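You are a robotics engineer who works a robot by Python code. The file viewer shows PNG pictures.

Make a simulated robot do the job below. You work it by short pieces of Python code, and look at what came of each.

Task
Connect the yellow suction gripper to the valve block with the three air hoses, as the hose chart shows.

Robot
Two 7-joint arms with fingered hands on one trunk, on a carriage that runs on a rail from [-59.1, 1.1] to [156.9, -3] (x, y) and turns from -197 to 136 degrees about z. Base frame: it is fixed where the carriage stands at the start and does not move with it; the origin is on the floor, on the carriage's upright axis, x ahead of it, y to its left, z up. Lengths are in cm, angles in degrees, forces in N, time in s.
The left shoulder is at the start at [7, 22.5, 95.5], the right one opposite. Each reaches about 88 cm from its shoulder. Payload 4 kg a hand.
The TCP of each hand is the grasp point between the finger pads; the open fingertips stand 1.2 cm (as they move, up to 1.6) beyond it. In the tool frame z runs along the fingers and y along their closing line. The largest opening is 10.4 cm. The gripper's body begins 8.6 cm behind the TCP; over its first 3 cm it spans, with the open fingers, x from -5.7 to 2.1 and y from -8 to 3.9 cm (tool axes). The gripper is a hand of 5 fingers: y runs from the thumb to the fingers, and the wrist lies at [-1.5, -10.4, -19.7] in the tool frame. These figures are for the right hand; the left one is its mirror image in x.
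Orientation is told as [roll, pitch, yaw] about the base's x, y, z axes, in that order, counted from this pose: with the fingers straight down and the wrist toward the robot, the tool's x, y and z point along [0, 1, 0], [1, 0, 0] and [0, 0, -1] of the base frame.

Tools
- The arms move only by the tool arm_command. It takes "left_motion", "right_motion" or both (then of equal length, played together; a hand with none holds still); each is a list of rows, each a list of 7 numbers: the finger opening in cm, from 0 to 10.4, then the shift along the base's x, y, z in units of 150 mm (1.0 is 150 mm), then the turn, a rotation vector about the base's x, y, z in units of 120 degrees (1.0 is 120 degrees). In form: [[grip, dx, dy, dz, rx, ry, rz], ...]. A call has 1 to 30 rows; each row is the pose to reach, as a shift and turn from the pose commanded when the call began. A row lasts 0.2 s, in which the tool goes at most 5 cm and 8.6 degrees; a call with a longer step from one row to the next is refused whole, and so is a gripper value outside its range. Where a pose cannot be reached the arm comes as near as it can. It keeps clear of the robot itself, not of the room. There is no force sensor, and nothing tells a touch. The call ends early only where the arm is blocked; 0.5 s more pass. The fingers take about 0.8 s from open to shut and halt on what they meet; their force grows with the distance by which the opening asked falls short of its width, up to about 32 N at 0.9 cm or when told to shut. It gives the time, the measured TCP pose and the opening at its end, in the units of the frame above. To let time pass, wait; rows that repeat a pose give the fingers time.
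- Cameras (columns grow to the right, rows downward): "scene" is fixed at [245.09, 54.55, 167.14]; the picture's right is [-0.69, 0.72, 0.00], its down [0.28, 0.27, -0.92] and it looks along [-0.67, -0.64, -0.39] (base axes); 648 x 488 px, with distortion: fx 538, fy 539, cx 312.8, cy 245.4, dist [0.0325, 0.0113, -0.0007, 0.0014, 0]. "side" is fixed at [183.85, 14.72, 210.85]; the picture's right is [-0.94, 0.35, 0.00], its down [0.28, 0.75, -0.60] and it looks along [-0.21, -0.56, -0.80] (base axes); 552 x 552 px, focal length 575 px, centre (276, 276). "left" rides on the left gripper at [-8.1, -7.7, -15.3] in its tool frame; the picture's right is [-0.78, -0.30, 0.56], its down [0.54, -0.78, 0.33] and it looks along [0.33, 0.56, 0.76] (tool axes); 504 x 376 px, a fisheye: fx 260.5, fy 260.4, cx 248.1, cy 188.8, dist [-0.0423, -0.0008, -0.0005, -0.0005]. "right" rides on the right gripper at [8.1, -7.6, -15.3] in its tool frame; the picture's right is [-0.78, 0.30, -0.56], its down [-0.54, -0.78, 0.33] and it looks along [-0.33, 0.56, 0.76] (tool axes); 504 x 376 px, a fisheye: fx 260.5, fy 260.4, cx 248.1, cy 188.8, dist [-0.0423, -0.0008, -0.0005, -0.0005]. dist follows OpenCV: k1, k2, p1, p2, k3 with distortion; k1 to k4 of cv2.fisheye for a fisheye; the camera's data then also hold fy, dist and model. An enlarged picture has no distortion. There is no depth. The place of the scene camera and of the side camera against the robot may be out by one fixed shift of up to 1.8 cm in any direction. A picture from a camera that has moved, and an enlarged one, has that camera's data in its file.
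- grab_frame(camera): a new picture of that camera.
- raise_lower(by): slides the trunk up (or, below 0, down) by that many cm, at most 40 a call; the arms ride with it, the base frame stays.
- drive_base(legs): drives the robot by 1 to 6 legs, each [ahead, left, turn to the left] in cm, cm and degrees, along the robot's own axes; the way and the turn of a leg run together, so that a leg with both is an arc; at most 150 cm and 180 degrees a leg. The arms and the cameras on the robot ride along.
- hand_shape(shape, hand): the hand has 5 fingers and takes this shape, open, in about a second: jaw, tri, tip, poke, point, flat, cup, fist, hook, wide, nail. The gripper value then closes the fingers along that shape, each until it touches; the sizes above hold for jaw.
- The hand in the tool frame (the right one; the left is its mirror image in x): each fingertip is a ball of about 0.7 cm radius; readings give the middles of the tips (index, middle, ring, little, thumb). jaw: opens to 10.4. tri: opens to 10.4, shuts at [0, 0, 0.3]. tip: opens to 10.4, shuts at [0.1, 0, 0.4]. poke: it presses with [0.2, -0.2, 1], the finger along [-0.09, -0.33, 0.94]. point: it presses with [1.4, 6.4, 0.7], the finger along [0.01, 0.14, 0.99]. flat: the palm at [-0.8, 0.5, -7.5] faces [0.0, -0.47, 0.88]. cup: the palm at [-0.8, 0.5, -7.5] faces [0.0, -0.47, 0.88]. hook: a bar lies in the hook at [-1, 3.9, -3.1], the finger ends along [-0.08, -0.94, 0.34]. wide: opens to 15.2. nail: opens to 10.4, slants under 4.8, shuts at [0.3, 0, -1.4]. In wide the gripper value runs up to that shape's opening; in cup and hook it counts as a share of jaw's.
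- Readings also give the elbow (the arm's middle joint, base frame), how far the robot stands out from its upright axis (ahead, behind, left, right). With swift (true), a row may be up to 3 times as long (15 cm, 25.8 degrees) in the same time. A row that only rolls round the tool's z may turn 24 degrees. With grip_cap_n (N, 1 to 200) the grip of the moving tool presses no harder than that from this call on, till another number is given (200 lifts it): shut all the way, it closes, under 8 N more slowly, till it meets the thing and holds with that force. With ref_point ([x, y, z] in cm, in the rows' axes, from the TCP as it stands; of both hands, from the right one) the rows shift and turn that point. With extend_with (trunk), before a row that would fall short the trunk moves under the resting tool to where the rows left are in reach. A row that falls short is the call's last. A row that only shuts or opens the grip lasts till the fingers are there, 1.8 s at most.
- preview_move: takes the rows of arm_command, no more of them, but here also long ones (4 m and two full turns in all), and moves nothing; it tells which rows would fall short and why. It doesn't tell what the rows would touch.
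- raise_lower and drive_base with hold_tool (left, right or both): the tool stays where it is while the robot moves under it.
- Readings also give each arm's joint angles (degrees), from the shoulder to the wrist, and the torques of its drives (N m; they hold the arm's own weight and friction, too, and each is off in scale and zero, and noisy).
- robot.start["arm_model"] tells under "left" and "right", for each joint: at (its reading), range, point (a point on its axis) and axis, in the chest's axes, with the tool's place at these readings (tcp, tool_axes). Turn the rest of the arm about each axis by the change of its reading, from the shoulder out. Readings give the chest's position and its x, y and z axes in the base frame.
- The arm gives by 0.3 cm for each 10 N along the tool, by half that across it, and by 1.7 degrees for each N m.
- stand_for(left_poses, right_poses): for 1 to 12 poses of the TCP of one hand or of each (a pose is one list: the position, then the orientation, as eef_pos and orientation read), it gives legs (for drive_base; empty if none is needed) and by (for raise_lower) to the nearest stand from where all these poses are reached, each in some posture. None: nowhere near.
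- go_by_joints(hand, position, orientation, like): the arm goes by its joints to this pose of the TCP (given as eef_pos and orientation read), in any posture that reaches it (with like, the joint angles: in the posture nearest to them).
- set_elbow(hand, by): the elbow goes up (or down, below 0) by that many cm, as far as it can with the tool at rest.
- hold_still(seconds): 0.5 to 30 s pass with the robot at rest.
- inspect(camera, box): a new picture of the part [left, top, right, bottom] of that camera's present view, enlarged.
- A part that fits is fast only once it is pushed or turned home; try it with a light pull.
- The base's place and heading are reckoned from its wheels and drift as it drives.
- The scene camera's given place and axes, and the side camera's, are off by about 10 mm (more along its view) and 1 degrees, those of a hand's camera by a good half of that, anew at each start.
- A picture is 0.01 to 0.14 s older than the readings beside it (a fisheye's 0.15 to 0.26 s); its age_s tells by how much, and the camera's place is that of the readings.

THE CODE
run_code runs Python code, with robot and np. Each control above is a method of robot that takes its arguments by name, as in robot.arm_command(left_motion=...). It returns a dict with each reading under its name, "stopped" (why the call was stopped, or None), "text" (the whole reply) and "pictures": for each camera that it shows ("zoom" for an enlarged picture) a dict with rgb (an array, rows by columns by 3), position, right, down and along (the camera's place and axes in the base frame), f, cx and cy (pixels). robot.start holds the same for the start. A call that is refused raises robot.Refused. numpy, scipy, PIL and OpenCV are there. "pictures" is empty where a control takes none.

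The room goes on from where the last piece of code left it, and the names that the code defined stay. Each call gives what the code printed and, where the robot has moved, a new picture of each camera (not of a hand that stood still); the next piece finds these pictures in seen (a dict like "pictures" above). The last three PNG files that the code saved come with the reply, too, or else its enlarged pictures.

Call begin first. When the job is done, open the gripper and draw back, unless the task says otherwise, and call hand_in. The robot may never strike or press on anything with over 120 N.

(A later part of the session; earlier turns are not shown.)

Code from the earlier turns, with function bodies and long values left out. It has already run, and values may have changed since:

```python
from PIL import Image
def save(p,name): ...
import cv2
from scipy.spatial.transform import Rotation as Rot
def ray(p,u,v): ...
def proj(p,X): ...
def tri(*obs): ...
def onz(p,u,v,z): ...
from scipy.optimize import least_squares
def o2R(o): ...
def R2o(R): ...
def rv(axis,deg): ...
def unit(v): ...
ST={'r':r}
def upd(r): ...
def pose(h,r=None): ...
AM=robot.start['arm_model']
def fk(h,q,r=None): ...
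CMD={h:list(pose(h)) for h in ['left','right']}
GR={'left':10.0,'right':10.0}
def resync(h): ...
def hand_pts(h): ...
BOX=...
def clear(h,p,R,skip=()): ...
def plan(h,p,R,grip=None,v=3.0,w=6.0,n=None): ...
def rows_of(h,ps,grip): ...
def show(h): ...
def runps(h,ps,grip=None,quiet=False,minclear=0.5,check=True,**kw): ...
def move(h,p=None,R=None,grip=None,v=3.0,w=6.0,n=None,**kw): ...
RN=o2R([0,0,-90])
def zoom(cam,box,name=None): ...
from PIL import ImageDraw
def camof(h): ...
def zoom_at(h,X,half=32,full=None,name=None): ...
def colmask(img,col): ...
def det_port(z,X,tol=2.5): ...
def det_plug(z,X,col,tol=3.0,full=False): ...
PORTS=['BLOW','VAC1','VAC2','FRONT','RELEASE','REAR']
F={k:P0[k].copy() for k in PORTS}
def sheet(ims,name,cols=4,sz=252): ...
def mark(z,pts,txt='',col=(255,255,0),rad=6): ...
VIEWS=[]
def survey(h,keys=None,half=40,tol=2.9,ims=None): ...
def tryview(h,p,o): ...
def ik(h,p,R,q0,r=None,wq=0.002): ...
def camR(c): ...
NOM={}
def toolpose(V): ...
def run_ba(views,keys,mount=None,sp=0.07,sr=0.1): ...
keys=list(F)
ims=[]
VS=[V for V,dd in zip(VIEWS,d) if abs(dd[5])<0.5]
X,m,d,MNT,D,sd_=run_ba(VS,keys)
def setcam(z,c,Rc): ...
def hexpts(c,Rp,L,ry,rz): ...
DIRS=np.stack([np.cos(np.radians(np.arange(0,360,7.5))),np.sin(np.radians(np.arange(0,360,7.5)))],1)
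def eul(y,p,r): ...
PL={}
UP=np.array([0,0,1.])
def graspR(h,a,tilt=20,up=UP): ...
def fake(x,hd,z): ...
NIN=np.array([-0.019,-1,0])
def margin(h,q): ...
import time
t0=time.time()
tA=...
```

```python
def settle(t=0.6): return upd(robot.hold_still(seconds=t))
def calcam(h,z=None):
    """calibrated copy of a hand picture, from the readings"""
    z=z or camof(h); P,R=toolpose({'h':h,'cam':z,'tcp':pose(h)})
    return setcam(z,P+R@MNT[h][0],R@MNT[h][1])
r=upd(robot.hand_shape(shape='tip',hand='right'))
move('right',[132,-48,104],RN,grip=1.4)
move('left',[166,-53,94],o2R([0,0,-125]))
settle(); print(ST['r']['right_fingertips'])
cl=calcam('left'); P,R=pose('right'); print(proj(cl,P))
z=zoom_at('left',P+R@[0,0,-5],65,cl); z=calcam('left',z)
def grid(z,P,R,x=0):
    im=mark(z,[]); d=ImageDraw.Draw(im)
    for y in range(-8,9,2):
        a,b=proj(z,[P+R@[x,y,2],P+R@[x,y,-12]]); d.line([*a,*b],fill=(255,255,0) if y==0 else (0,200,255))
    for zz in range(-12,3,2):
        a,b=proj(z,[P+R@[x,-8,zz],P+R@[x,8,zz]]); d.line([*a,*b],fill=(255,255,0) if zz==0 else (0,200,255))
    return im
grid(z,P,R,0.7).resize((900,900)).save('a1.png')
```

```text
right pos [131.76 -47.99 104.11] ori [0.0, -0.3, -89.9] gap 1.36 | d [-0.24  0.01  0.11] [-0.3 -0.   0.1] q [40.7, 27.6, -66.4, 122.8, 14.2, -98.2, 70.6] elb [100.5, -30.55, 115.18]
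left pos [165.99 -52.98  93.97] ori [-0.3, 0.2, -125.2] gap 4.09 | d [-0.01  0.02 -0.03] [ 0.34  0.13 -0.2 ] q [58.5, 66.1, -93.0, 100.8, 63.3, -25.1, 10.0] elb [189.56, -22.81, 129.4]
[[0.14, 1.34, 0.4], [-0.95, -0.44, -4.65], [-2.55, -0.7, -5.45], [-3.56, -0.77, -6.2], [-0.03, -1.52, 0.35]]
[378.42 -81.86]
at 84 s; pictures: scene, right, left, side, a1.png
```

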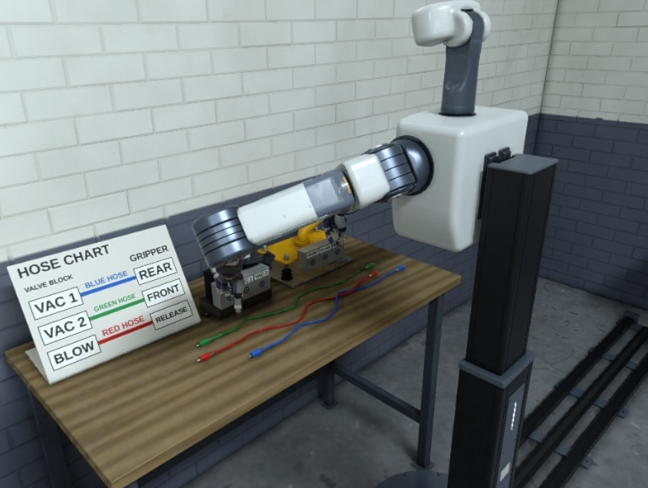

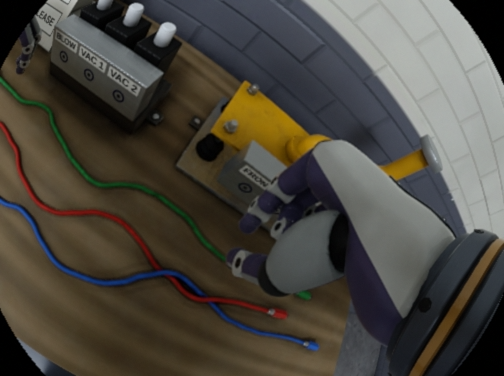

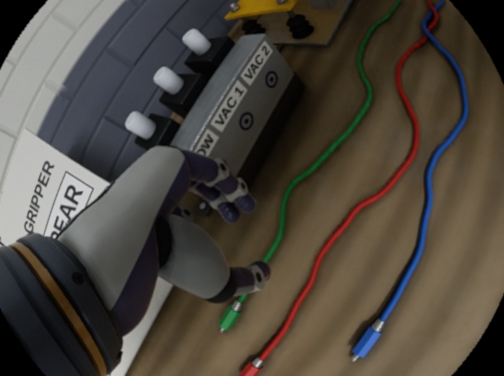

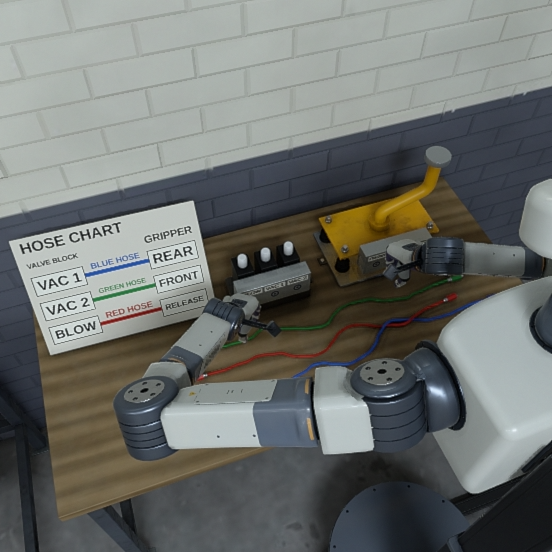

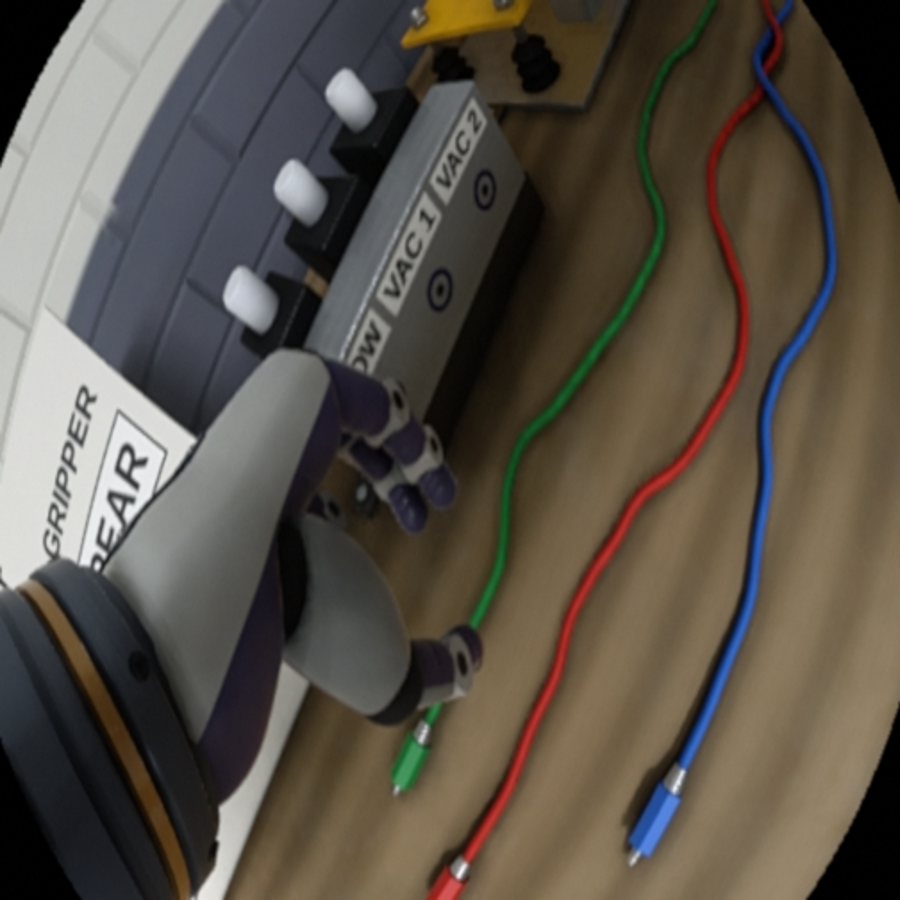

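```python
def fkf(h,q,r=None):
    r=r or ST['r']; m=AM[h]; R=np.eye(3);t=np.zeros(3);pts=[]
    A=np.array(m['axis']);A=A/np.linalg.norm(A,axis=1)[:,None]; Pp=np.array(m['point']); Rs=Rot.from_rotvec(A*np.radians(np.array(q)-m['at'])[:,None]).as_matrix(); ax=[]
    for i in range(7):
        pts.append(R@Pp[i]+t); ax.append(R@A[i]); t=R@(Pp[i]-Rs[i]@Pp[i])+t; R=R@Rs[i]
    C=np.array(r['chest axes']).T; c=np.array(r['chest position'])
    return C@(R@np.array(m['tcp'])+t)+c, C@R@np.array(m['tool_axes']).T, np.array(pts)@C.T+c, np.array(ax)@C.T
def ik2(h,p,R,q0,r=None,it=60,push=True):
    lo,hi=np.array(AM[h]['range']).T; lo=lo.copy(); lo[3]=10; q=np.clip(np.array(q0,float),lo,hi)
    for k in range(it):
        P,RR,pts,ax=fkf(h,q,r); e=np.r_[p-P,30*Rot.from_matrix(R@RR.T).as_rotvec()]
        J=np.vstack([np.cross(ax,P-pts).T,30*ax.T]); Ji=J.T@np.linalg.inv(J@J.T+4*np.eye(6))
        dq=np.degrees(Ji@e)
        if push and k<it-10:
            g=np.maximum(0,30-(q-lo))-np.maximum(0,30-(hi-q)); dq+=(np.eye(7)-Ji@J)@g*0.4
        dq*=min(1,15/np.abs(dq).max()) if np.abs(dq).max()>0 else 1; q=np.clip(q+dq,lo,hi)
        if np.abs(dq).max()<0.02: break
    P,RR,pts,ax=fkf(h,q,r); return q,np.linalg.norm(np.r_[p-P,30*Rot.from_matrix(R@RR.T).as_rotvec()]),pts
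def spheres(h,p,R,pts=None):
    S=[(p+R@q,rad) for n,q,rad in hand_pts(h)]
    s=1 if h=='right' else -1
    S.append((p+R@[4*s,-8.5,-17],2.0))
    if pts is not None:
        for t in np.linspace(0.15,1,6): S.append((pts[5]+(pts[3]-pts[5])*t,5.0+2*(t>0.9)))
        for t in np.linspace(0.2,0.8,4): S.append((pts[3]+(pts[1]-pts[3])*t,5.5))
    return np.array([np.r_[c,rad] for c,rad in S])
def sdist(A,B): return (np.linalg.norm(A[:,None,:3]-B[None,:,:3],axis=2)-A[:,None,3]-B[None,:,3]).min()
def envdist(A):
    return min((np.linalg.norm(np.maximum(np.maximum(np.array(lo)-A[:,:3],A[:,:3]-np.array(hi)),0),axis=1)-A[:,3]).min() for lo,hi in BOX.values())
def chestdist(A,r=None):
    r=r or ST['r']; L=(A[:-2,:3]-r['chest position'])@np.array(r['chest axes']).T; out=[]
    for lo,hi in [([-12,-15,-24],[15,15,8]),([-2,-10,8],[14,10,36]),([-25,-9,-120],[-3,9,0])]:
        out.append((np.linalg.norm(np.maximum(np.maximum(np.array(lo)-L,L-np.array(hi)),0),axis=1)-A[:-2,3]).min())
    return min(out)
def armS(h):
    P,R=pose(h); return spheres(h,P,R,fkf(h,ST['r'][h+'_joint angles'])[2])
def look_R(h,c,T,uv,roll):
    """tool pose that puts camera at c with T at fisheye pixel uv"""
    x,y=(uv[0]-248.1)/260.5,(uv[1]-188.8)/260.4; td=np.hypot(x,y); th=td*(1+0.045*td**2)
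    dcam=np.array([np.sin(th)*x/max(td,1e-9),np.sin(th)*y/max(td,1e-9),np.cos(th)]); dt=MNT[h][1]@dcam; dw=unit(np.array(T)-c)
    Rr=Rot.align_vectors([dw,[0,0,-1]],[dt,[0,0,1]],weights=[np.inf,1])[0].as_matrix(); R=rv(dw,roll)@Rr
    return c-R@MNT[h][0],R
def find_look(h,T,dirs,dists,other=None,r=None,q0=None,N=400,top=25,seed=0,Rref=None,verbose=True,uvs=None):
    """dirs: (az0,az1,el0,el1) of the camera as seen from T"""
    rng=np.random.default_rng(seed); oh='left' if h=='right' else 'right'
    other=armS(oh) if other is None else other; q0=np.array(ST['r'][h+'_joint angles']) if q0 is None else q0
    Rref=CMD[h][1] if Rref is None else Rref; C=[]
    for k in range(N):
        az,el=np.radians([rng.uniform(*dirs[:2]),rng.uniform(*dirs[2:])]); D=rng.uniform(*dists)
        c=np.array(T)+D*np.array([np.cos(az)*np.cos(el),np.sin(az)*np.cos(el),np.sin(el)])
        uv=np.array([rng.uniform(320,420),rng.uniform(70,300)]) if rng.random()<0.6 else np.array([rng.uniform(200,380),rng.uniform(55,95)])
        if h=='right': uv[0]=496-uv[0]
        p,R=look_R(h,c,T,uv,rng.uniform(-70,70)); S=spheres(h,p,R)
        e,o=envdist(S),sdist(S,other); ang=np.degrees(Rot.from_matrix(R@Rref.T).magnitude())
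        if e>3 and o>3: C.append((min(e,7)+min(o,8)-ang/15-D/10,p,R,uv,c))
    C.sort(key=lambda x:-x[0]); out=[]
    for sc_,p,R,uv,c in C[:top]:
        q,e,pts=ik2(h,p,R,q0,r); S=spheres(h,p,R,pts)
        if e>0.2: continue
        mg=margin(h,q); e,o,ch=envdist(S),sdist(S,other),chestdist(S,r)
        if e>3 and o>3 and ch>2 and mg>3: out.append((sc_+min(mg,25)/5+min(o,8)/2+min(ch,8)/3,p,R,uv,c,q,(e,o,ch,mg)))
    out.sort(key=lambda x:-x[0])
    if verbose:
        print(len(C),len(out))
        for o in out[:2]: print('look',o[1],R2o(o[2]),'uv',o[3].round(),'cam',o[4],'q',o[5].round(),np.array(o[6]))
    return out
def pathcheck(h,p,R,other=None):
    oh='left' if h=='right' else 'right'; other=armS(oh) if other is None else other
    N,ps=plan(h,p,R); q=np.array(ST['r'][h+'_joint angles']); w=np.full(3,99.)
    for pp,RR in ps:
        q,e,pts=ik2(h,pp,RR,q,it=8,push=False); S=spheres(h,pp,RR,pts); w=np.minimum(w,[envdist(S),sdist(S,other),chestdist(S)])
    return w
P,R=pose('right'); T=P+R@[0,0,-4]
L=find_look('left',T,(-8,8,0,12),(30,40)); print(pathcheck('left',L[0][1],L[0][2]))
```

```text
147 25
look [152.14 -43.53  97.55] [ -66.55   16.34 -132.54] uv [360.  58.] cam [162.99 -48.42 113.5 ] q [ 42.  52. -73.  82. 134. -59. -15.] [ 7.36 16.18 17.36 29.82]
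look [158.36 -44.13  97.86] [ -56.48    0.25 -128.61] uv [344.  60.] cam [170.1  -43.26 113.91] q [ 27.  58. -54.  85. 135. -58. -34.] [ 7.31 21.58 18.88 29.46]
[ 3.08 16.18 17.6 ]
at 84 s; pictures: none, as the robot has not moved
```

```python
move('left',[162,-46,98],None)
move('left',L[0][1],L[0][2]); settle()
cl=calcam('left'); P,R=pose('right'); print(proj(cl,P))
z=zoom_at('left',P+R@[0,0,-5],65,cl); z=calcam('left',z)
im=grid(z,P,R,0.7); dr=ImageDraw.Draw(im)
for t in ST['r']['right_fingertips']:
    u,v=proj(z,P+R@t); rad=0.7*z['f']/np.dot(P+R@t-z['position'],z['along']); dr.ellipse([u-rad,v-rad,u+rad,v+rad],outline=(255,0,0))
im.resize((1000,1000),Image.LANCZOS).save('a1.png'); print(R.T@(z['position']-P))
```

```text
left pos [161.75 -45.85  98.16] ori [-0.2, 0.0, -125.0] gap 4.09 | d [-0.25  0.15  0.16] [ 0.11  0.16 -0.  ] q [53.1, 73.1, -87.6, 120.9, 43.1, -33.9, 31.0] elb [191.52, -19.12, 130.89]
left pos [151.9  -43.5   97.61] ori [-66.7, 16.2, -132.1] gap 4.09 | d [-0.24  0.03  0.06] [-0.01  0.2   0.48] q [46.1, 52.5, -80.5, 82.3, 139.3, -56.4, -17.4] elb [185.32, -26.02, 122.9]
[335.61  77.78]
[31.13  0.27 -9.53]
at 88 s; pictures: scene, left, side, a1.png
```

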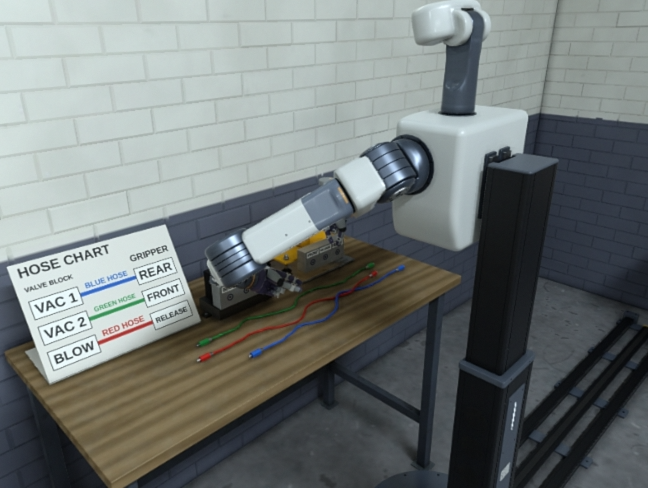

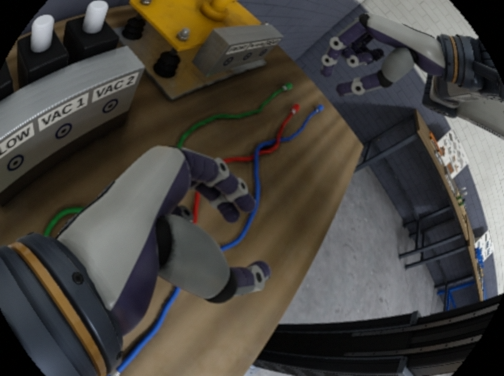

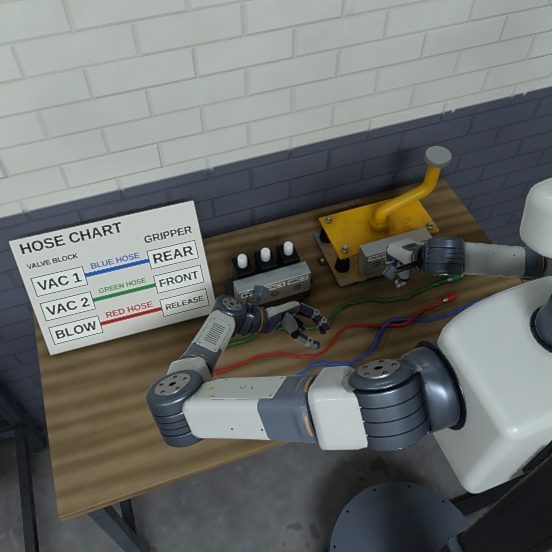

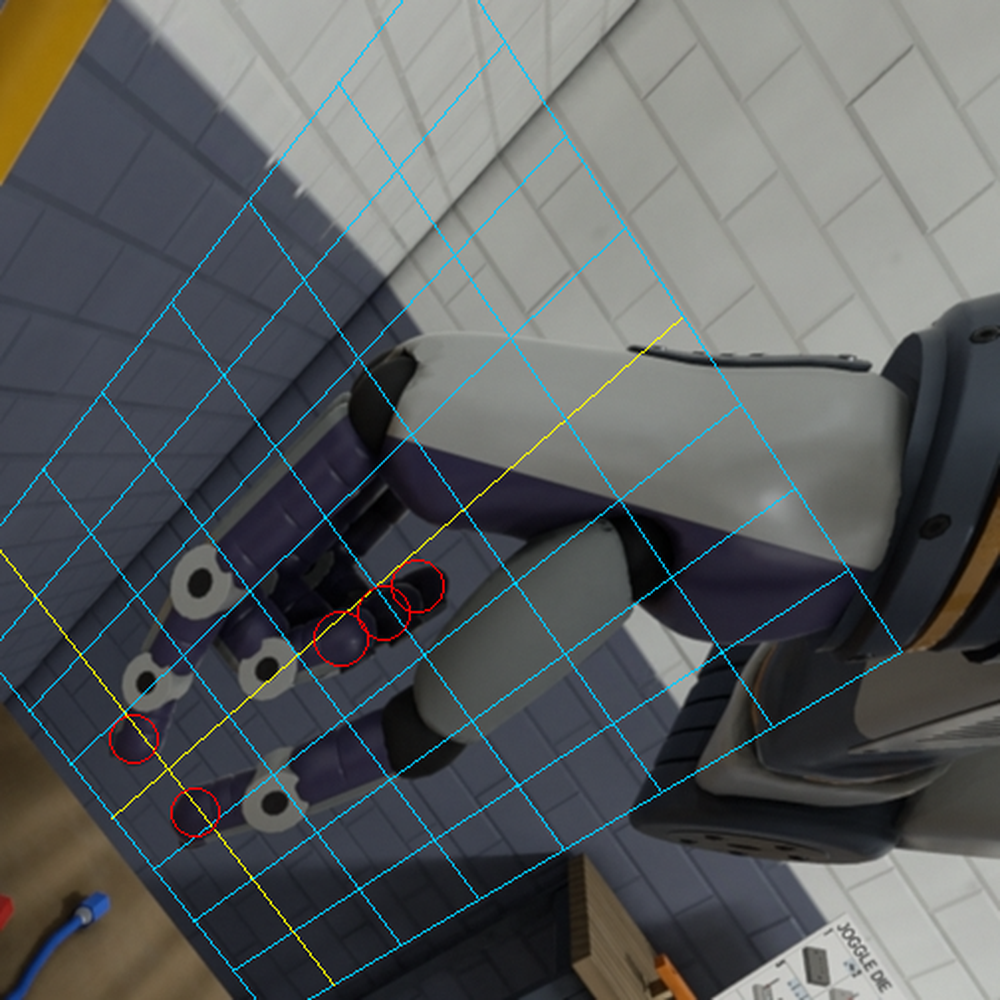

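```python
def hand_pts(h):
    s=1 if h=='right' else -1
    L=[('tipi',[0.1,1.5,0.4],0.75),('tipt',[0,-1.5,0.4],0.75),('tipi_o',[0.5,3.2,-0.5],0.9),('tipt_o',[0,-3.2,-1.2],0.9),('pip',[0.9,3.6,-3.2],1.0),('knuck',[1.0,3,-7.5],1.4),('knuck2',[-4,2,-7],1.8),('curl',[-2.6,1,-4],1.7),
       ('thumb',[0.3,-3.4,-5.5],1.6),('palm',[-1.5,-2,-10],4.2),('cam',[8.1,-7.6,-15.8],3.0),('flange',[-1.5,-7,-15],5.0),('wrist',[-1.5,-10.4,-19.7],6.5)]
    return [(n,np.array(p)*[s,1,1],r) for n,p,r in L]
TILT=25
def insR(h,roll=15,tilt=TILT,a=None):
    a=NIN if a is None else a
    return rv([0,-1,0],roll*(1 if h=='right' else -1))@graspR(h,a,tilt)
print(insR('right')@[-1.5,-10.4,-19.7], insR('right',0)@[-1.5,-10.4,-19.7], insR('left')@[1.5,-10.4,-19.7])
tA=[(F[k]+[0,0,0.4],graspR('right',eul(PL[k][3],0,0)[:,0],TILT)) for k in ['gA','rA','bA']]+[(F[k]-NIN*1.8,insR('right')) for k in ['BLOW','VAC2']]
for x in [143,149,155]:
  for hd in [-85,-72,-60]:
    for z in [132,138,143]:
        rr=fake(x,hd,z); out=[]
        for p,R in tA:
            q,e,pts=ik2('right',p,R,np.array([55,30,-75,80,10,-60,80.]),rr); S=spheres('right',p,R,pts)
            out.append('e%.1f m%d q4 %d c%d'%(e,margin('right',q),q[3],chestdist(S,rr)))
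        print(x,hd,z,' | '.join(out))
```

```text
[ 5.76  9.49 19.37] [10.58  9.49 17.22] [-5.41  9.88 19.28]
143 -85 132 e0.8 m0 q4 40 c0 | e7.4 m0 q4 42 c0 | e0.0 m17 q4 83 c0 | e5.3 m0 q4 36 c1 | e0.0 m6 q4 71 c0
143 -85 138 e11.2 m0 q4 22 c0 | e14.7 m0 q4 27 c-1 | e0.0 m16 q4 73 c0 | e11.5 m0 q4 22 c1 | e0.0 m12 q4 62 c-1
143 -85 143 e16.6 m-10 q4 10 c-1 | e25.2 m-10 q4 10 c-2 | e0.0 m13 q4 62 c-2 | e17.1 m-10 q4 10 c1 | e0.0 m10 q4 52 c-1
143 -72 132 e0.0 m17 q4 60 c3 | e0.0 m11 q4 59 c1 | e0.0 m28 q4 92 c3 | e0.0 m6 q4 58 c0 | e0.0 m3 q4 85 c0
143 -72 138 e0.0 m13 q4 46 c1 | e0.0 m7 q4 44 c0 | e0.0 m27 q4 82 c2 | e0.0 m5 q4 48 c0 | e0.0 m11 q4 77 c0
143 -72 143 e0.0 m5 q4 27 c0 | e1.5 m0 q4 23 c-1 | e0.0 m25 q4 72 c1 | e0.0 m3 q4 34 c0 | e0.0 m17 q4 69 c0
143 -60 132 e0.0 m31 q4 74 c5 | e0.0 m26 q4 72 c4 | e0.0 m31 q4 101 c6 | e0.0 m3 q4 74 c-1 | e0.0 m5 q4 97 c-1
143 -60 138 e0.0 m28 q4 63 c4 | e0.0 m22 q4 61 c3 | e0.0 m37 q4 91 c6 | e0.0 m11 q4 66 c-1 | e0.0 m11 q4 89 c0
143 -60 143 e0.0 m24 q4 50 c3 | e0.0 m18 q4 48 c1 | e0.0 m35 q4 81 c5 | e0.0 m12 q4 56 c-1 | e0.0 m17 q4 81 c1
149 -85 132 e0.0 m12 q4 60 c2 | e0.0 m8 q4 61 c0 | e0.0 m27 q4 95 c3 | e0.0 m5 q4 57 c0 | e0.0 m4 q4 82 c1
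149 -85 138 e0.0 m8 q4 47 c0 | e0.0 m4 q4 48 c-1 | e0.0 m26 q4 85 c2 | e0.0 m3 q4 46 c0 | e0.0 m14 q4 74 c0
149 -85 143 e0.0 m1 q4 28 c-1 | e2.6 m0 q4 30 c-2 | e0.0 m24 q4 75 c1 | e0.1 m0 q4 32 c0 | e0.0 m18 q4 65 c0
149 -72 132 e0.0 m28 q4 75 c4 | e0.0 m22 q4 75 c3 | e0.0 m35 q4 103 c6 | e0.0 m4 q4 74 c0 | e0.0 m5 q4 95 c0
149 -72 138 e0.0 m25 q4 64 c3 | e0.0 m20 q4 64 c2 | e0.0 m37 q4 93 c5 | e0.0 m12 q4 65 c-1 | e0.0 m12 q4 87 c1
149 -72 143 e0.0 m21 q4 51 c2 | e0.0 m15 q4 51 c0 | e0.0 m34 q4 83 c5 | e0.0 m11 q4 55 c-1 | e0.0 m19 q4 79 c1
149 -60 132 e0.0 m41 q4 86 c8 | e0.0 m35 q4 86 c6 | e0.0 m31 q4 111 c7 | e0.0 m3 q4 87 c-1 | e0.0 m7 q4 105 c0
149 -60 138 e0.0 m38 q4 76 c7 | e0.0 m32 q4 76 c4 | e0.0 m39 q4 100 c8 | e0.0 m10 q4 79 c0 | e0.0 m13 q4 97 c1
149 -60 143 e0.0 m34 q4 65 c5 | e0.0 m29 q4 65 c3 | e0.0 m44 q4 91 c8 | e0.0 m16 q4 70 c0 | e0.0 m19 q4 90 c2
155 -85 132 e0.0 m23 q4 74 c3 | e0.0 m19 q4 76 c2 | e0.0 m37 q4 104 c6 | e0.0 m6 q4 71 c0 | e0.0 m5 q4 90 c2
155 -85 138 e0.0 m20 q4 63 c2 | e0.0 m16 q4 65 c0 | e0.0 m36 q4 94 c5 | e0.0 m12 q4 62 c-1 | e0.0 m14 q4 82 c2
155 -85 143 e0.0 m16 q4 50 c0 | e0.0 m13 q4 53 c0 | e0.0 m34 q4 85 c4 | e0.0 m10 q4 52 c-1 | e0.0 m22 q4 74 c2
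155 -72 132 e0.0 m37 q4 86 c7 | e0.0 m32 q4 87 c5 | e0.0 m31 q4 112 c6 | e0.0 m3 q4 85 c0 | e0.0 m6 q4 102 c1
155 -72 138 e0.0 m34 q4 76 c5 | e0.0 m29 q4 77 c4 | e0.0 m41 q4 102 c7 | e0.0 m11 q4 77 c0 | e0.0 m14 q4 94 c2
155 -72 143 e0.0 m31 q4 65 c4 | e0.0 m27 q4 66 c3 | e0.0 m44 q4 92 c8 | e0.0 m17 q4 69 c0 | e0.0 m21 q4 87 c3
155 -60 132 e0.0 m43 q4 97 c10 | e0.0 m38 q4 97 c8 | e0.0 m24 q4 119 c5 | e0.0 m5 q4 97 c-1 | e0.0 m6 q4 111 c2
155 -60 138 e0.0 m48 q4 87 c9 | e0.0 m42 q4 87 c7 | e0.0 m35 q4 108 c7 | e0.0 m11 q4 89 c0 | e0.0 m15 q4 104 c2
155 -60 143 e0.0 m44 q4 77 c8 | e0.0 m39 q4 77 c6 | e0.0 m44 q4 98 c9 | e0.0 m17 q4 81 c1 | e0.0 m21 q4 96 c3
at 88 s; pictures: none, as the robot has not moved
```

```python
print(pathcheck('left',np.array([168,-44,108]),RN), pathcheck('right',np.array([112,-46,108]),RN))
move('right',[112,-46,108],RN)
move('left',[168,-44,108],RN)
r=upd(robot.hand_shape(shape='tip',hand='left'))
r=upd(robot.raise_lower(by=3.5))
r=upd(robot.drive_base(legs=[[0.33,17.2,0],[0,0,25]])); print(r['text']); resync('left'); resync('right')
```

```text
[ 8.54 14.88 17.24] [10.55 20.22 12.42]
right pos [112.01 -45.9  107.91] ori [0.1, -0.2, -89.8] gap 1.4 | d [ 0.01  0.1  -0.09] [-0.2 -0.1  0.2] q [33.5, 68.8, -51.0, 137.0, 33.7, -74.9, 64.6] elb [83.13, -18.47, 126.83]
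left pos [168.01 -44.05 108.09] ori [-0.1, -0.1, -90.0] gap 4.09 | d [ 0.01 -0.05  0.09] [-0.1  0.1 -0. ] q [65.4, 86.2, -88.0, 137.4, 36.9, -57.1, 67.7] elb [193.22, -13.53, 136.18]
time_s: 98.6
left_eef_pos: [199.55, -27.2, 111.7]
left_orientation: [-0.1, 0.0, -65.1]
left_finger_gap: 9.22
left_shape: tip
left_fingertips: [[-0.04, 5.92, 0.24], [0.92, -0.37, -4.74], [2.47, -0.64, -5.54], [3.68, -0.79, -6.17], [-0.02, -5.87, 0.12]]
left_joint angles: [69.2, 86.1, -91.5, 137.6, 37.4, -57.3, 67.7]
left_joint torques: [5.69, 2.3, 7.51, 5.49, -0.68, 0.35, -0.23]
left_elbow: [209.78, 11.04, 139.56]
right_eef_pos: [149.72, -52.66, 111.6]
right_orientation: [0.1, -0.2, -64.8]
right_finger_gap: 1.4
right_shape: tip
right_fingertips: [[0.14, 1.34, 0.4], [-0.95, -0.44, -4.65], [-2.55, -0.7, -5.45], [-3.56, -0.77, -6.2], [-0.03, -1.52, 0.35]]
right_joint angles: [34.1, 69.0, -51.2, 137.2, 34.1, -75.2, 64.7]
right_joint torques: [7.89, 8.58, 5.6, 1.5, -0.64, 0.36, -0.01]
right_elbow: [112.01, -39.57, 130.44]
trunk travel left (down, up): [-90.6, 3.4]
robot x, y, heading: [154.05, -2.41, -64.8]
stands out: [48.1, 115.1, 63.1, 216.6]
chest position: [154.12, -2.87, 141.1]
chest axes: [[0.4245, -0.9054, 0.0], [0.9054, 0.4245, -0.0006], [0.0006, 0.0003, 1.0]]
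at 99 s; pictures: scene, right, left, side
```

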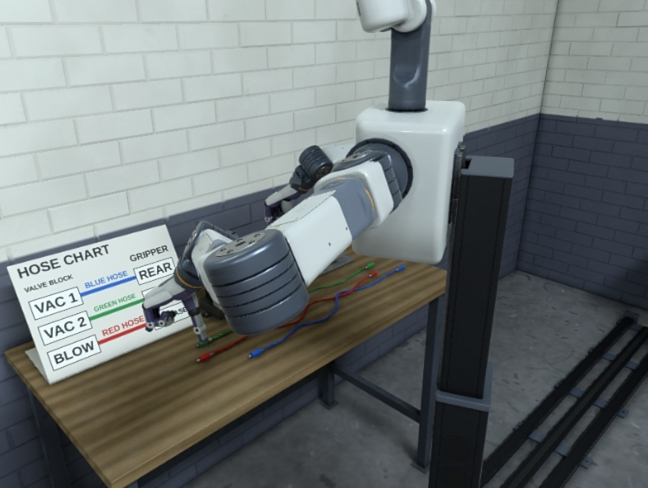

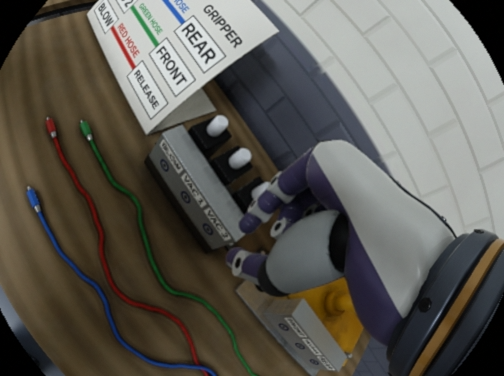

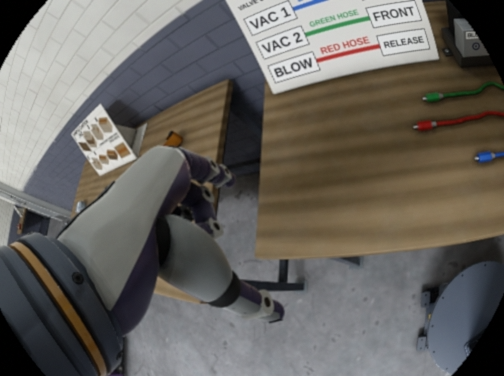

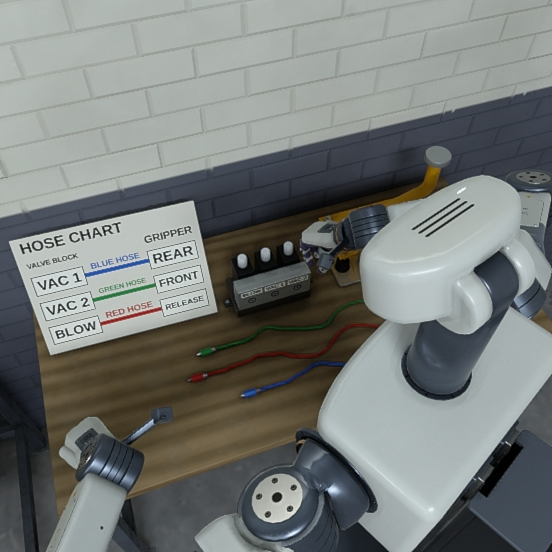

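```python
OLD=VS; VIEWS=[]; GR['left']=1.4
def blank(): Image.new('RGB',(8,8)).save('a1.png')
def view(h,p,R,keys=None):
    w=pathcheck(h,np.array(p,float),R)
    if w[0]<2 or w[1]<2: print('skip',p,w); return
    try: move(h,p,R,quiet=True,minclear=2)
    except RuntimeError as e: print('skip',p,str(e)[:200]); return
    settle(); V=survey(h,keys); print(h,p,list(V['obs']),ST['r'][h+'_joint angles'])
settle(); survey('right')
view('right',[150,-47,99],RN)
view('right',[160,-46,97],graspR('right',[1,-0.1,0],25))
view('right',[158,-47,96],graspR('right',[0.7,-0.7,0],35))
view('right',[146,-48,96],rv([1,0,0],-25)@RN)
view('right',[140,-46,100],RN)
view('left',[182,-44,100],RN)
view('left',[176,-47,96],rv([1,0,0],-25)@o2R([0,0,-110]))
view('left',[172,-46,96],rv([0,1,0],30)@RN)
view('left',[186,-46,96],o2R([0,0,-75]))
blank()
```

```text
right [150, -47, 99] ['BLOW', 'VAC1', 'VAC2', 'gA', 'bA'] [18.6, 52.2, -62.0, 130.9, 2.4, -91.4, 92.6]
right [160, -46, 97] ['BLOW', 'VAC1', 'gA', 'rA', 'bA'] [12.1, 42.9, -60.5, 124.1, -10.2, -74.7, 110.2]
right [158, -47, 96] ['BLOW', 'VAC1', 'VAC2', 'RELEASE', 'gA', 'rA', 'bA'] [2.4, 27.6, -55.0, 117.2, -31.6, -95.0, 136.9]
right [146, -48, 96] ['BLOW', 'VAC1', 'VAC2'] [5.7, 53.5, -69.3, 123.9, -38.6, -87.7, 106.2]
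right [140, -46, 100] ['BLOW', 'VAC1', 'VAC2'] [8.5, 74.3, -59.4, 138.2, 1.6, -77.3, 101.5]
left [182, -44, 100] ['BLOW', 'VAC1', 'gA', 'rA', 'bA'] [62.4, 40.7, -96.2, 111.2, 27.1, -55.6, 64.7]
left [176, -47, 96] ['BLOW', 'VAC1', 'VAC2', 'gA', 'rA', 'bA'] [45.8, 37.2, -93.5, 103.9, -18.7, -34.7, 71.2]
left [172, -46, 96] ['BLOW', 'VAC1', 'VAC2', 'bA'] [59.0, 34.0, -101.5, 98.1, 31.0, -24.2, 79.0]
left [186, -46, 96] ['BLOW', 'gA', 'rA', 'bA'] [64.0, 37.2, -102.3, 102.1, 22.4, -56.5, 81.3]
at 124 s; pictures: scene, right, left, side, a1.png
```

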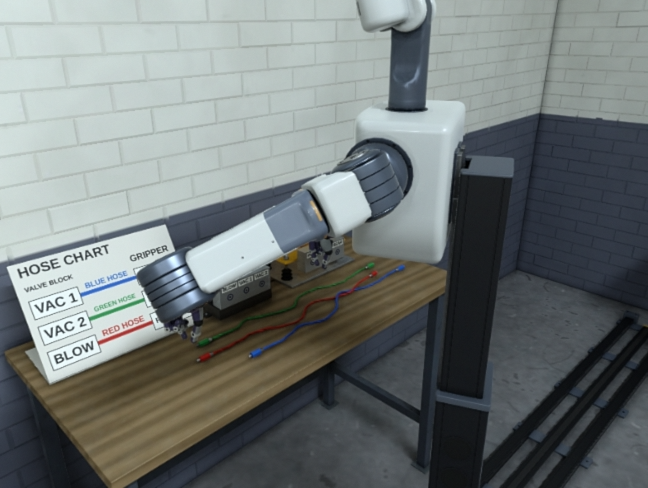

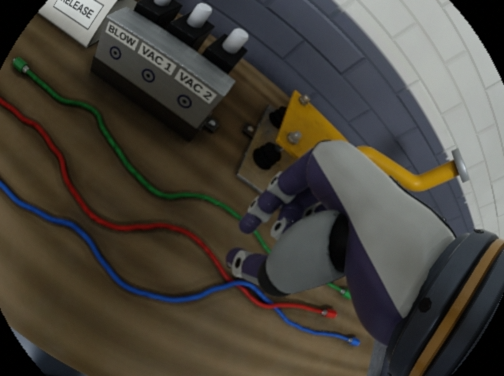

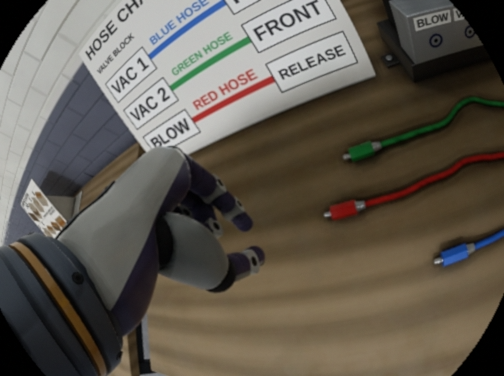

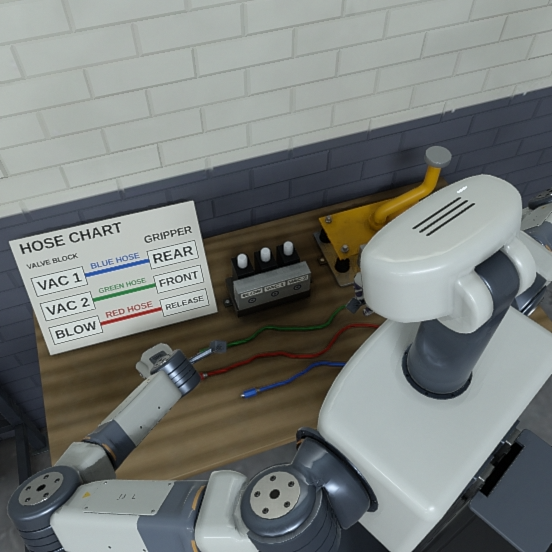

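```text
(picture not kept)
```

```python
def run_ba2(groups,keys,sp=0.06,sr=0.1,mount=None,F0=None):
    """groups: list of view lists; the last is the present stand"""
    F0=F0 or F
    views=[(gi,V) for gi,g in enumerate(groups) for V in g if len(V['obs'])>=1]; tp=[toolpose(V) for _,V in views]; nk=len(keys); ng=len(groups)-1; O=np.array([140,-55,88.])
    def unpack(x):
        X=dict(zip(keys,x[:3*nk].reshape(-1,3))); m=x[3*nk:3*nk+12].reshape(2,6); g=x[3*nk+12:3*nk+12+3*ng].reshape(-1,3); d=x[3*nk+12+3*ng:].reshape(-1,6)
        M=mount or {h:(NOM[h][0]+m[i,:3],NOM[h][1]@Rot.from_rotvec(np.radians(m[i,3:])).as_matrix()) for i,h in enumerate(['left','right'])}
        return X,m,g,d,M
    def f(x,det=False):
        X,m,g,d,M=unpack(x); res=[];D=[]; Rd=Rot.from_rotvec(np.radians(d[:,3:])).as_matrix(); G=[rv([0,0,1],gg[2]) for gg in g]
        for (gi,V),(P,R),dd,Rdd in zip(views,tp,d,Rd):
            R2=Rdd@R; c=P+dd[:3]+R2@M[V['h']][0]; Rc=R2@M[V['h']][1]
            if gi<ng: c=O+G[gi]@(c-O)+[g[gi,0],g[gi,1],0]; Rc=G[gi]@Rc
            if det: V['c']=c; V['Rc']=Rc
            for k,o in V['obs'].items():
                if k not in X: continue
                y=Rc.T@(X[k]-c); e=(unit(y)-unit([o[0],o[1],1]))*np.linalg.norm(y)
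                res.append(e/(0.012 if k in PORTS else 0.05)); D.append((V['h'],k,np.linalg.norm(e)))
        if det: return D
        zp=np.array([X[k][2] for k in keys if k in PORTS]); zq=np.array([X[k][2] for k in keys if k not in PORTS]+[0])[:-1]
        return np.r_[np.concatenate(res),(m/[0.5,0.5,0.5,0.6,0.6,0.6]).ravel(),(d/[sp,sp,sp,sr,sr,sr]).ravel(),(zp-zp.mean())/0.01,(zq-zq.mean())/0.06 if len(zq) else []]
    x0=np.r_[np.concatenate([F0[k] for k in keys]),np.zeros(12+3*ng+6*len(views))]
    s=least_squares(f,x0); s=least_squares(f,s.x,loss='soft_l1',f_scale=2.0)
    X,m,g,d,M=unpack(s.x); sd_=np.sqrt(np.diag(np.linalg.inv(s.jac.T@s.jac)))
    return X,m,g,d,M,f(s.x,True),sd_
G1=VIEWS
X,m,g,d,MNT,D,sd_=run_ba2([OLD,G1],keys)
for i,k in enumerate(keys): print(k,X[k],X[k]-F[k],sd_[3*i:3*i+3])
print(m,sd_[36:48],g); print('pose adj std',d.std(0),np.abs(d).max(0))
print('ports rms',np.sqrt(np.mean([e**2 for h,k,e in D if k in PORTS])),'plugs',np.sqrt(np.mean([e**2 for h,k,e in D if k not in PORTS])), [(h,k,round(e,2)) for h,k,e in D if e>0.1])
F.update(X); t_=unit(F['BLOW']-F['REAR']); NIN=unit([t_[1],-t_[0],0]); print(NIN, unit(F['BLOW']-F['VAC2']))
ims=[]
for V in G1:
    if 'gA' in V['z']:
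        z=setcam(V['z']['gA'],V['c'],V['Rc']); a=eul(PL['gA'][3],0,0)[:,0]
        ims.append(mark(z,proj(z,[F['gA']+a*t for t in [-2.4,-1.4,0,1.4,2.4]])))
sheet(ims,'a1.png',cols=3,sz=400)
```

```text
BLOW [161.77 -61.97  91.56] [ 0.07 -0.   -0.  ] [0.05 0.05 0.06]
VAC1 [155.78 -61.85  91.56] [ 0.07 -0.01  0.  ] [0.05 0.05 0.06]
VAC2 [149.79 -61.74  91.56] [ 0.06 -0.02  0.01] [0.05 0.05 0.06]
FRONT [127.81 -61.36  91.56] [0.05 0.   0.05] [0.06 0.06 0.06]
RELEASE [121.82 -61.25  91.56] [ 0.04 -0.01  0.06] [0.06 0.07 0.06]
REAR [115.82 -61.15  91.56] [ 0.04 -0.01  0.07] [0.06 0.08 0.06]
gA [176.32 -55.27  85.84] [ 0.08 -0.01 -0.06] [0.05 0.06 0.08]
gB [107.17 -53.45  85.8 ] [0.04 0.01 0.15] [0.07 0.09 0.09]
rA [180.17 -49.38  85.83] [0.07 0.04 0.01] [0.06 0.06 0.08]
rB [111.72 -48.32  85.82] [ 0.02 -0.01  0.1 ] [0.07 0.09 0.08]
bA [169.79 -41.23  85.87] [ 0.06  0.01 -0.03] [0.05 0.05 0.08]
bB [101.5  -44.5   85.79] [ 0.04 -0.01  0.17] [0.08 0.1  0.09]
[[-0.42 -0.38 -0.82  0.06  0.21  0.02]
 [ 0.01  0.03  0.2   0.7   0.9   0.07]] [0.07 0.07 0.08 0.12 0.1  0.07 0.05 0.05 0.07 0.08 0.08 0.06] [[ 0.02 -0.01  0.08]]
pose adj std [0.06 0.05 0.03 0.03 0.05 0.06] [0.19 0.08 0.07 0.06 0.12 0.17]
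ports rms 0.004667301565753256 plugs 0.026093765950174323 []
[-0.02 -1.    0.  ] [ 1.   -0.02 -0.  ]
at 124 s; pictures: a1.png
```

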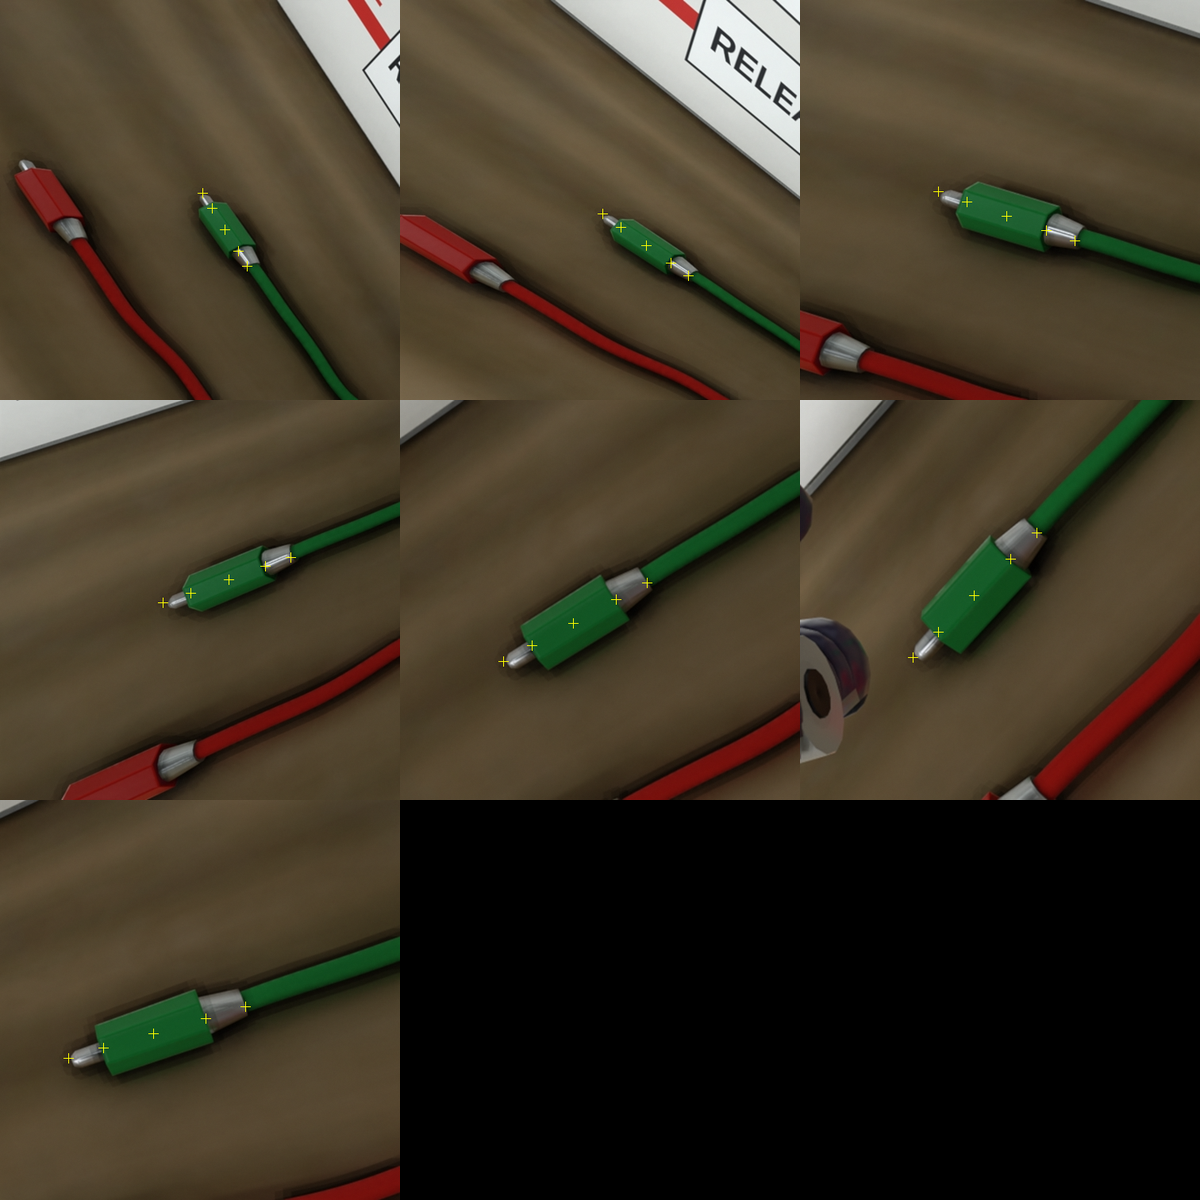

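```python
from scipy.ndimage import map_coordinates
from scipy.optimize import minimize
DIM=dict(L=2.8,R=0.82,tip=2.3,rp=0.25,rf=0.55,rf2=0.35,xf=-2.45)
def plug_edges(c,Rp,cam,D_=None,parts='hpf'):
    """list of (points Nx3) polylines on the visible outline"""
    D_=D_ or DIM; L=D_['L']; e=Rp.T@(cam-c); out=[]
    a=np.radians(np.arange(7)*60+30); ring=np.stack([np.zeros(7),D_['R']*np.cos(a),D_['R']*np.sin(a)],1)
    fn=np.radians(np.arange(6)*60+60); vis=(np.cos(fn)*e[1]+np.sin(fn)*e[2])>D_['R']*0.866
    ex=np.array([1.,0,0]); seg=lambda A,B,n:A+(B-A)*np.linspace(0.06,0.94,n)[:,None]
    if 'h' in parts:
      for i in range(6):
        if vis[i]!=vis[i-1]: out.append(seg(ring[i]-ex*L/2,ring[i]+ex*L/2,14))
        for s in (1,-1):
            if vis[i] or s*e[0]>L/2: out.append(seg(ring[i]+s*ex*L/2,ring[i+1]+s*ex*L/2,4))
    n=unit(np.cross(ex,e))
    if 'p' in parts:
        b=ex*(D_['tip']-D_['rp']); m=unit(np.cross(e-b,n)); m=m*np.sign(m@ex); t=np.radians(np.linspace(-90,90,13))
        x0=L/2+0.08+(max(0,-e[0]+L/2)/np.hypot(e[1],e[2]))*0.7
        if x0<b[0]-0.05:
            for s in (1,-1): out.append(seg(ex*x0+s*n*D_['rp'],b+s*n*D_['rp'],7))
        out.append(b+D_['rp']*(np.cos(t)[:,None]*m+np.sin(t)[:,None]*n))
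    if 'f' in parts:
        for s in (1,-1): out.append(seg(-ex*(L/2+0.3)+s*n*(D_['rf']+(D_['rf2']-D_['rf'])*0.3/(-D_['xf']-L/2)),ex*D_['xf']+s*n*D_['rf2'],5))
    return [o@Rp.T+c for o in out]
def prep(z,sig):
    im=cv2.GaussianBlur(np.sqrt(np.asarray(z['rgb']).astype(np.float32)+4),(0,0),sig)
    return np.stack([cv2.Sobel(im,cv2.CV_32F,1,0),cv2.Sobel(im,cv2.CV_32F,0,1)])*sig/8
def edge_score(z,g,E,mask=None):
    U=[];Nn=[]; uv=proj(z,np.vstack(E)); i=0
    for o in E:
        u=uv[i:i+len(o)]; i+=len(o); t=np.gradient(u,axis=0); t/=np.linalg.norm(t,axis=1)[:,None]+1e-9; U.append(u); Nn.append(np.stack([-t[:,1],t[:,0]],1))
    U=(np.vstack(U)-0.5); Nn=np.vstack(Nn)
    gx=np.stack([map_coordinates(g[0][...,k],[U[:,1],U[:,0]],order=1) for k in range(3)],1); gy=np.stack([map_coordinates(g[1][...,k],[U[:,1],U[:,0]],order=1) for k in range(3)],1)
    s=np.linalg.norm(gx*Nn[:,:1]+gy*Nn[:,1:],axis=1)
    return np.sqrt(s+0.02).mean()
def fit_plug(zs,c,ypr,free=(0,1,2,3,4,5),sigs=(4,2,1.2),parts='hpf'):
    x=np.r_[c,ypr].astype(float); sc_=np.array([.1,.1,.1,3,3,8]); free=list(free)
    for sig in sigs:
        gs=[prep(z,sig) for z in zs]
        def f(y):
            xx=x.copy(); xx[free]+=y*sc_[free]; Rp=eul(*xx[3:])
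            return -sum(edge_score(z,g,plug_edges(xx[:3],Rp,z['position'],parts=parts)) for z,g in zip(zs,gs))
        n=len(free); s=minimize(f,np.zeros(n),method='Nelder-Mead',options=dict(initial_simplex=np.vstack([np.zeros(n),np.eye(n)*sig/4]),xatol=0.03,fatol=1e-4,maxfev=500))
        x[free]+=s.x*sc_[free]
    return x,-s.fun/len(zs)
def overlay(z,x,half=3.2,pts=(),txt='',size=500,center=None,draw=True):
    c=x[:3] if center is None else center; u,v=proj(z,c); s=z['f']/np.dot(c-z['position'],z['along'])*half; k=size/(2*s)
    M=np.array([[k,0,-(u-s-0.5)*k-0.5],[0,k,-(v-s-0.5)*k-0.5]]); im=np.asarray(z['rgb']).astype(np.float32)
    im=cv2.warpAffine(im,M,(size,size),flags=cv2.INTER_CUBIC); im=255*(np.clip(im,0,255)/255)**0.75
    im=Image.fromarray(im.astype(np.uint8)); d=ImageDraw.Draw(im); tf=lambda P:(np.atleast_2d(proj(z,P))-[u-s,v-s])*k-0.5
    if draw:
      for o in plug_edges(x[:3],eul(*x[3:]),z['position']):
        for p in tf(o): d.ellipse([p[0]-1,p[1]-1,p[0]+1,p[1]+1],fill=(255,255,0))
    for P in pts:
        p=tf(P)[0]; d.line([p[0]-6,p[1],p[0]+6,p[1]],fill=(255,0,255)); d.line([p[0],p[1]-6,p[0],p[1]+6],fill=(255,0,255))
    d.text((4,4),txt,font_size=18,fill=(255,255,255)); return im
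t0=time.time(); ZS={}; PX={}
for k in ['gA','rA','bA']:
    ZS[k]=[setcam(V['z'][k],V['c'],V['Rc']) for V in G1 if k in V['z']]
    PX[k],s=fit_plug(ZS[k],F[k],[PL[k][3],0,0],free=(0,1,2,3)); print(k,PX[k],s,time.time()-t0)
gs={k:[prep(z,1.3) for z in ZS[k]] for k in ZS}; names=list(DIM)
def fd(y):
    D_=dict(zip(names,y[:7])); tot=0
    for k in ZS:
        Rp=eul(*PX[k][3:]); tot+=sum(edge_score(z,g,plug_edges(PX[k][:3]+Rp[:,0]*y[7],Rp,z['position'],D_)) for z,g in zip(ZS[k],gs[k]))
    return -tot
y0=np.r_[[DIM[n] for n in names],0]; s=minimize(fd,y0,method='Nelder-Mead',options=dict(initial_simplex=np.vstack([y0,y0+np.eye(8)*0.04]),maxfev=400,xatol=0.003)); print(dict(zip(names,s.x.round(3))),s.x[7],time.time()-t0)
DIM.update({n:float(v) for n,v in zip(names[:6],s.x)})
for k in ZS: PX[k],s=fit_plug(ZS[k],PX[k][:3],PX[k][3:],sigs=(2,1.2)); print(k,PX[k],s)
sheet([overlay(z,PX[k]) for k in ZS for z in ZS[k][1:5]],'a1.png',cols=4,sz=330)
```

```text
gA [176.32 -55.41  85.66  -1.95   0.     0.  ] 1.1000826040230685 4.027043104171753
rA [180.12 -49.41  85.81  -3.2    0.     0.  ] 1.0847020481131455 6.8129448890686035
bA [169.81 -41.27  85.64  -1.81   0.     0.  ] 1.1118504325637557 11.019928932189941
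{'L': np.float64(2.795), 'R': np.float64(0.802), 'tip': np.float64(2.315), 'rp': np.float64(0.241), 'rf': np.float64(0.544), 'rf2': np.float64(0.453), 'xf': np.float64(-2.036)} -0.0007585587490922031 27.409292459487915
gA [176.31 -55.39  85.71  -1.83  -0.42   3.67] 1.1090858188977537
rA [180.14 -49.41  85.8   -3.61   0.32   1.73] 1.0880963518160616
bA [169.8  -41.27  85.69  -1.94   1.04  -1.12] 1.1126297949353685
at 124 s; pictures: a1.png
```

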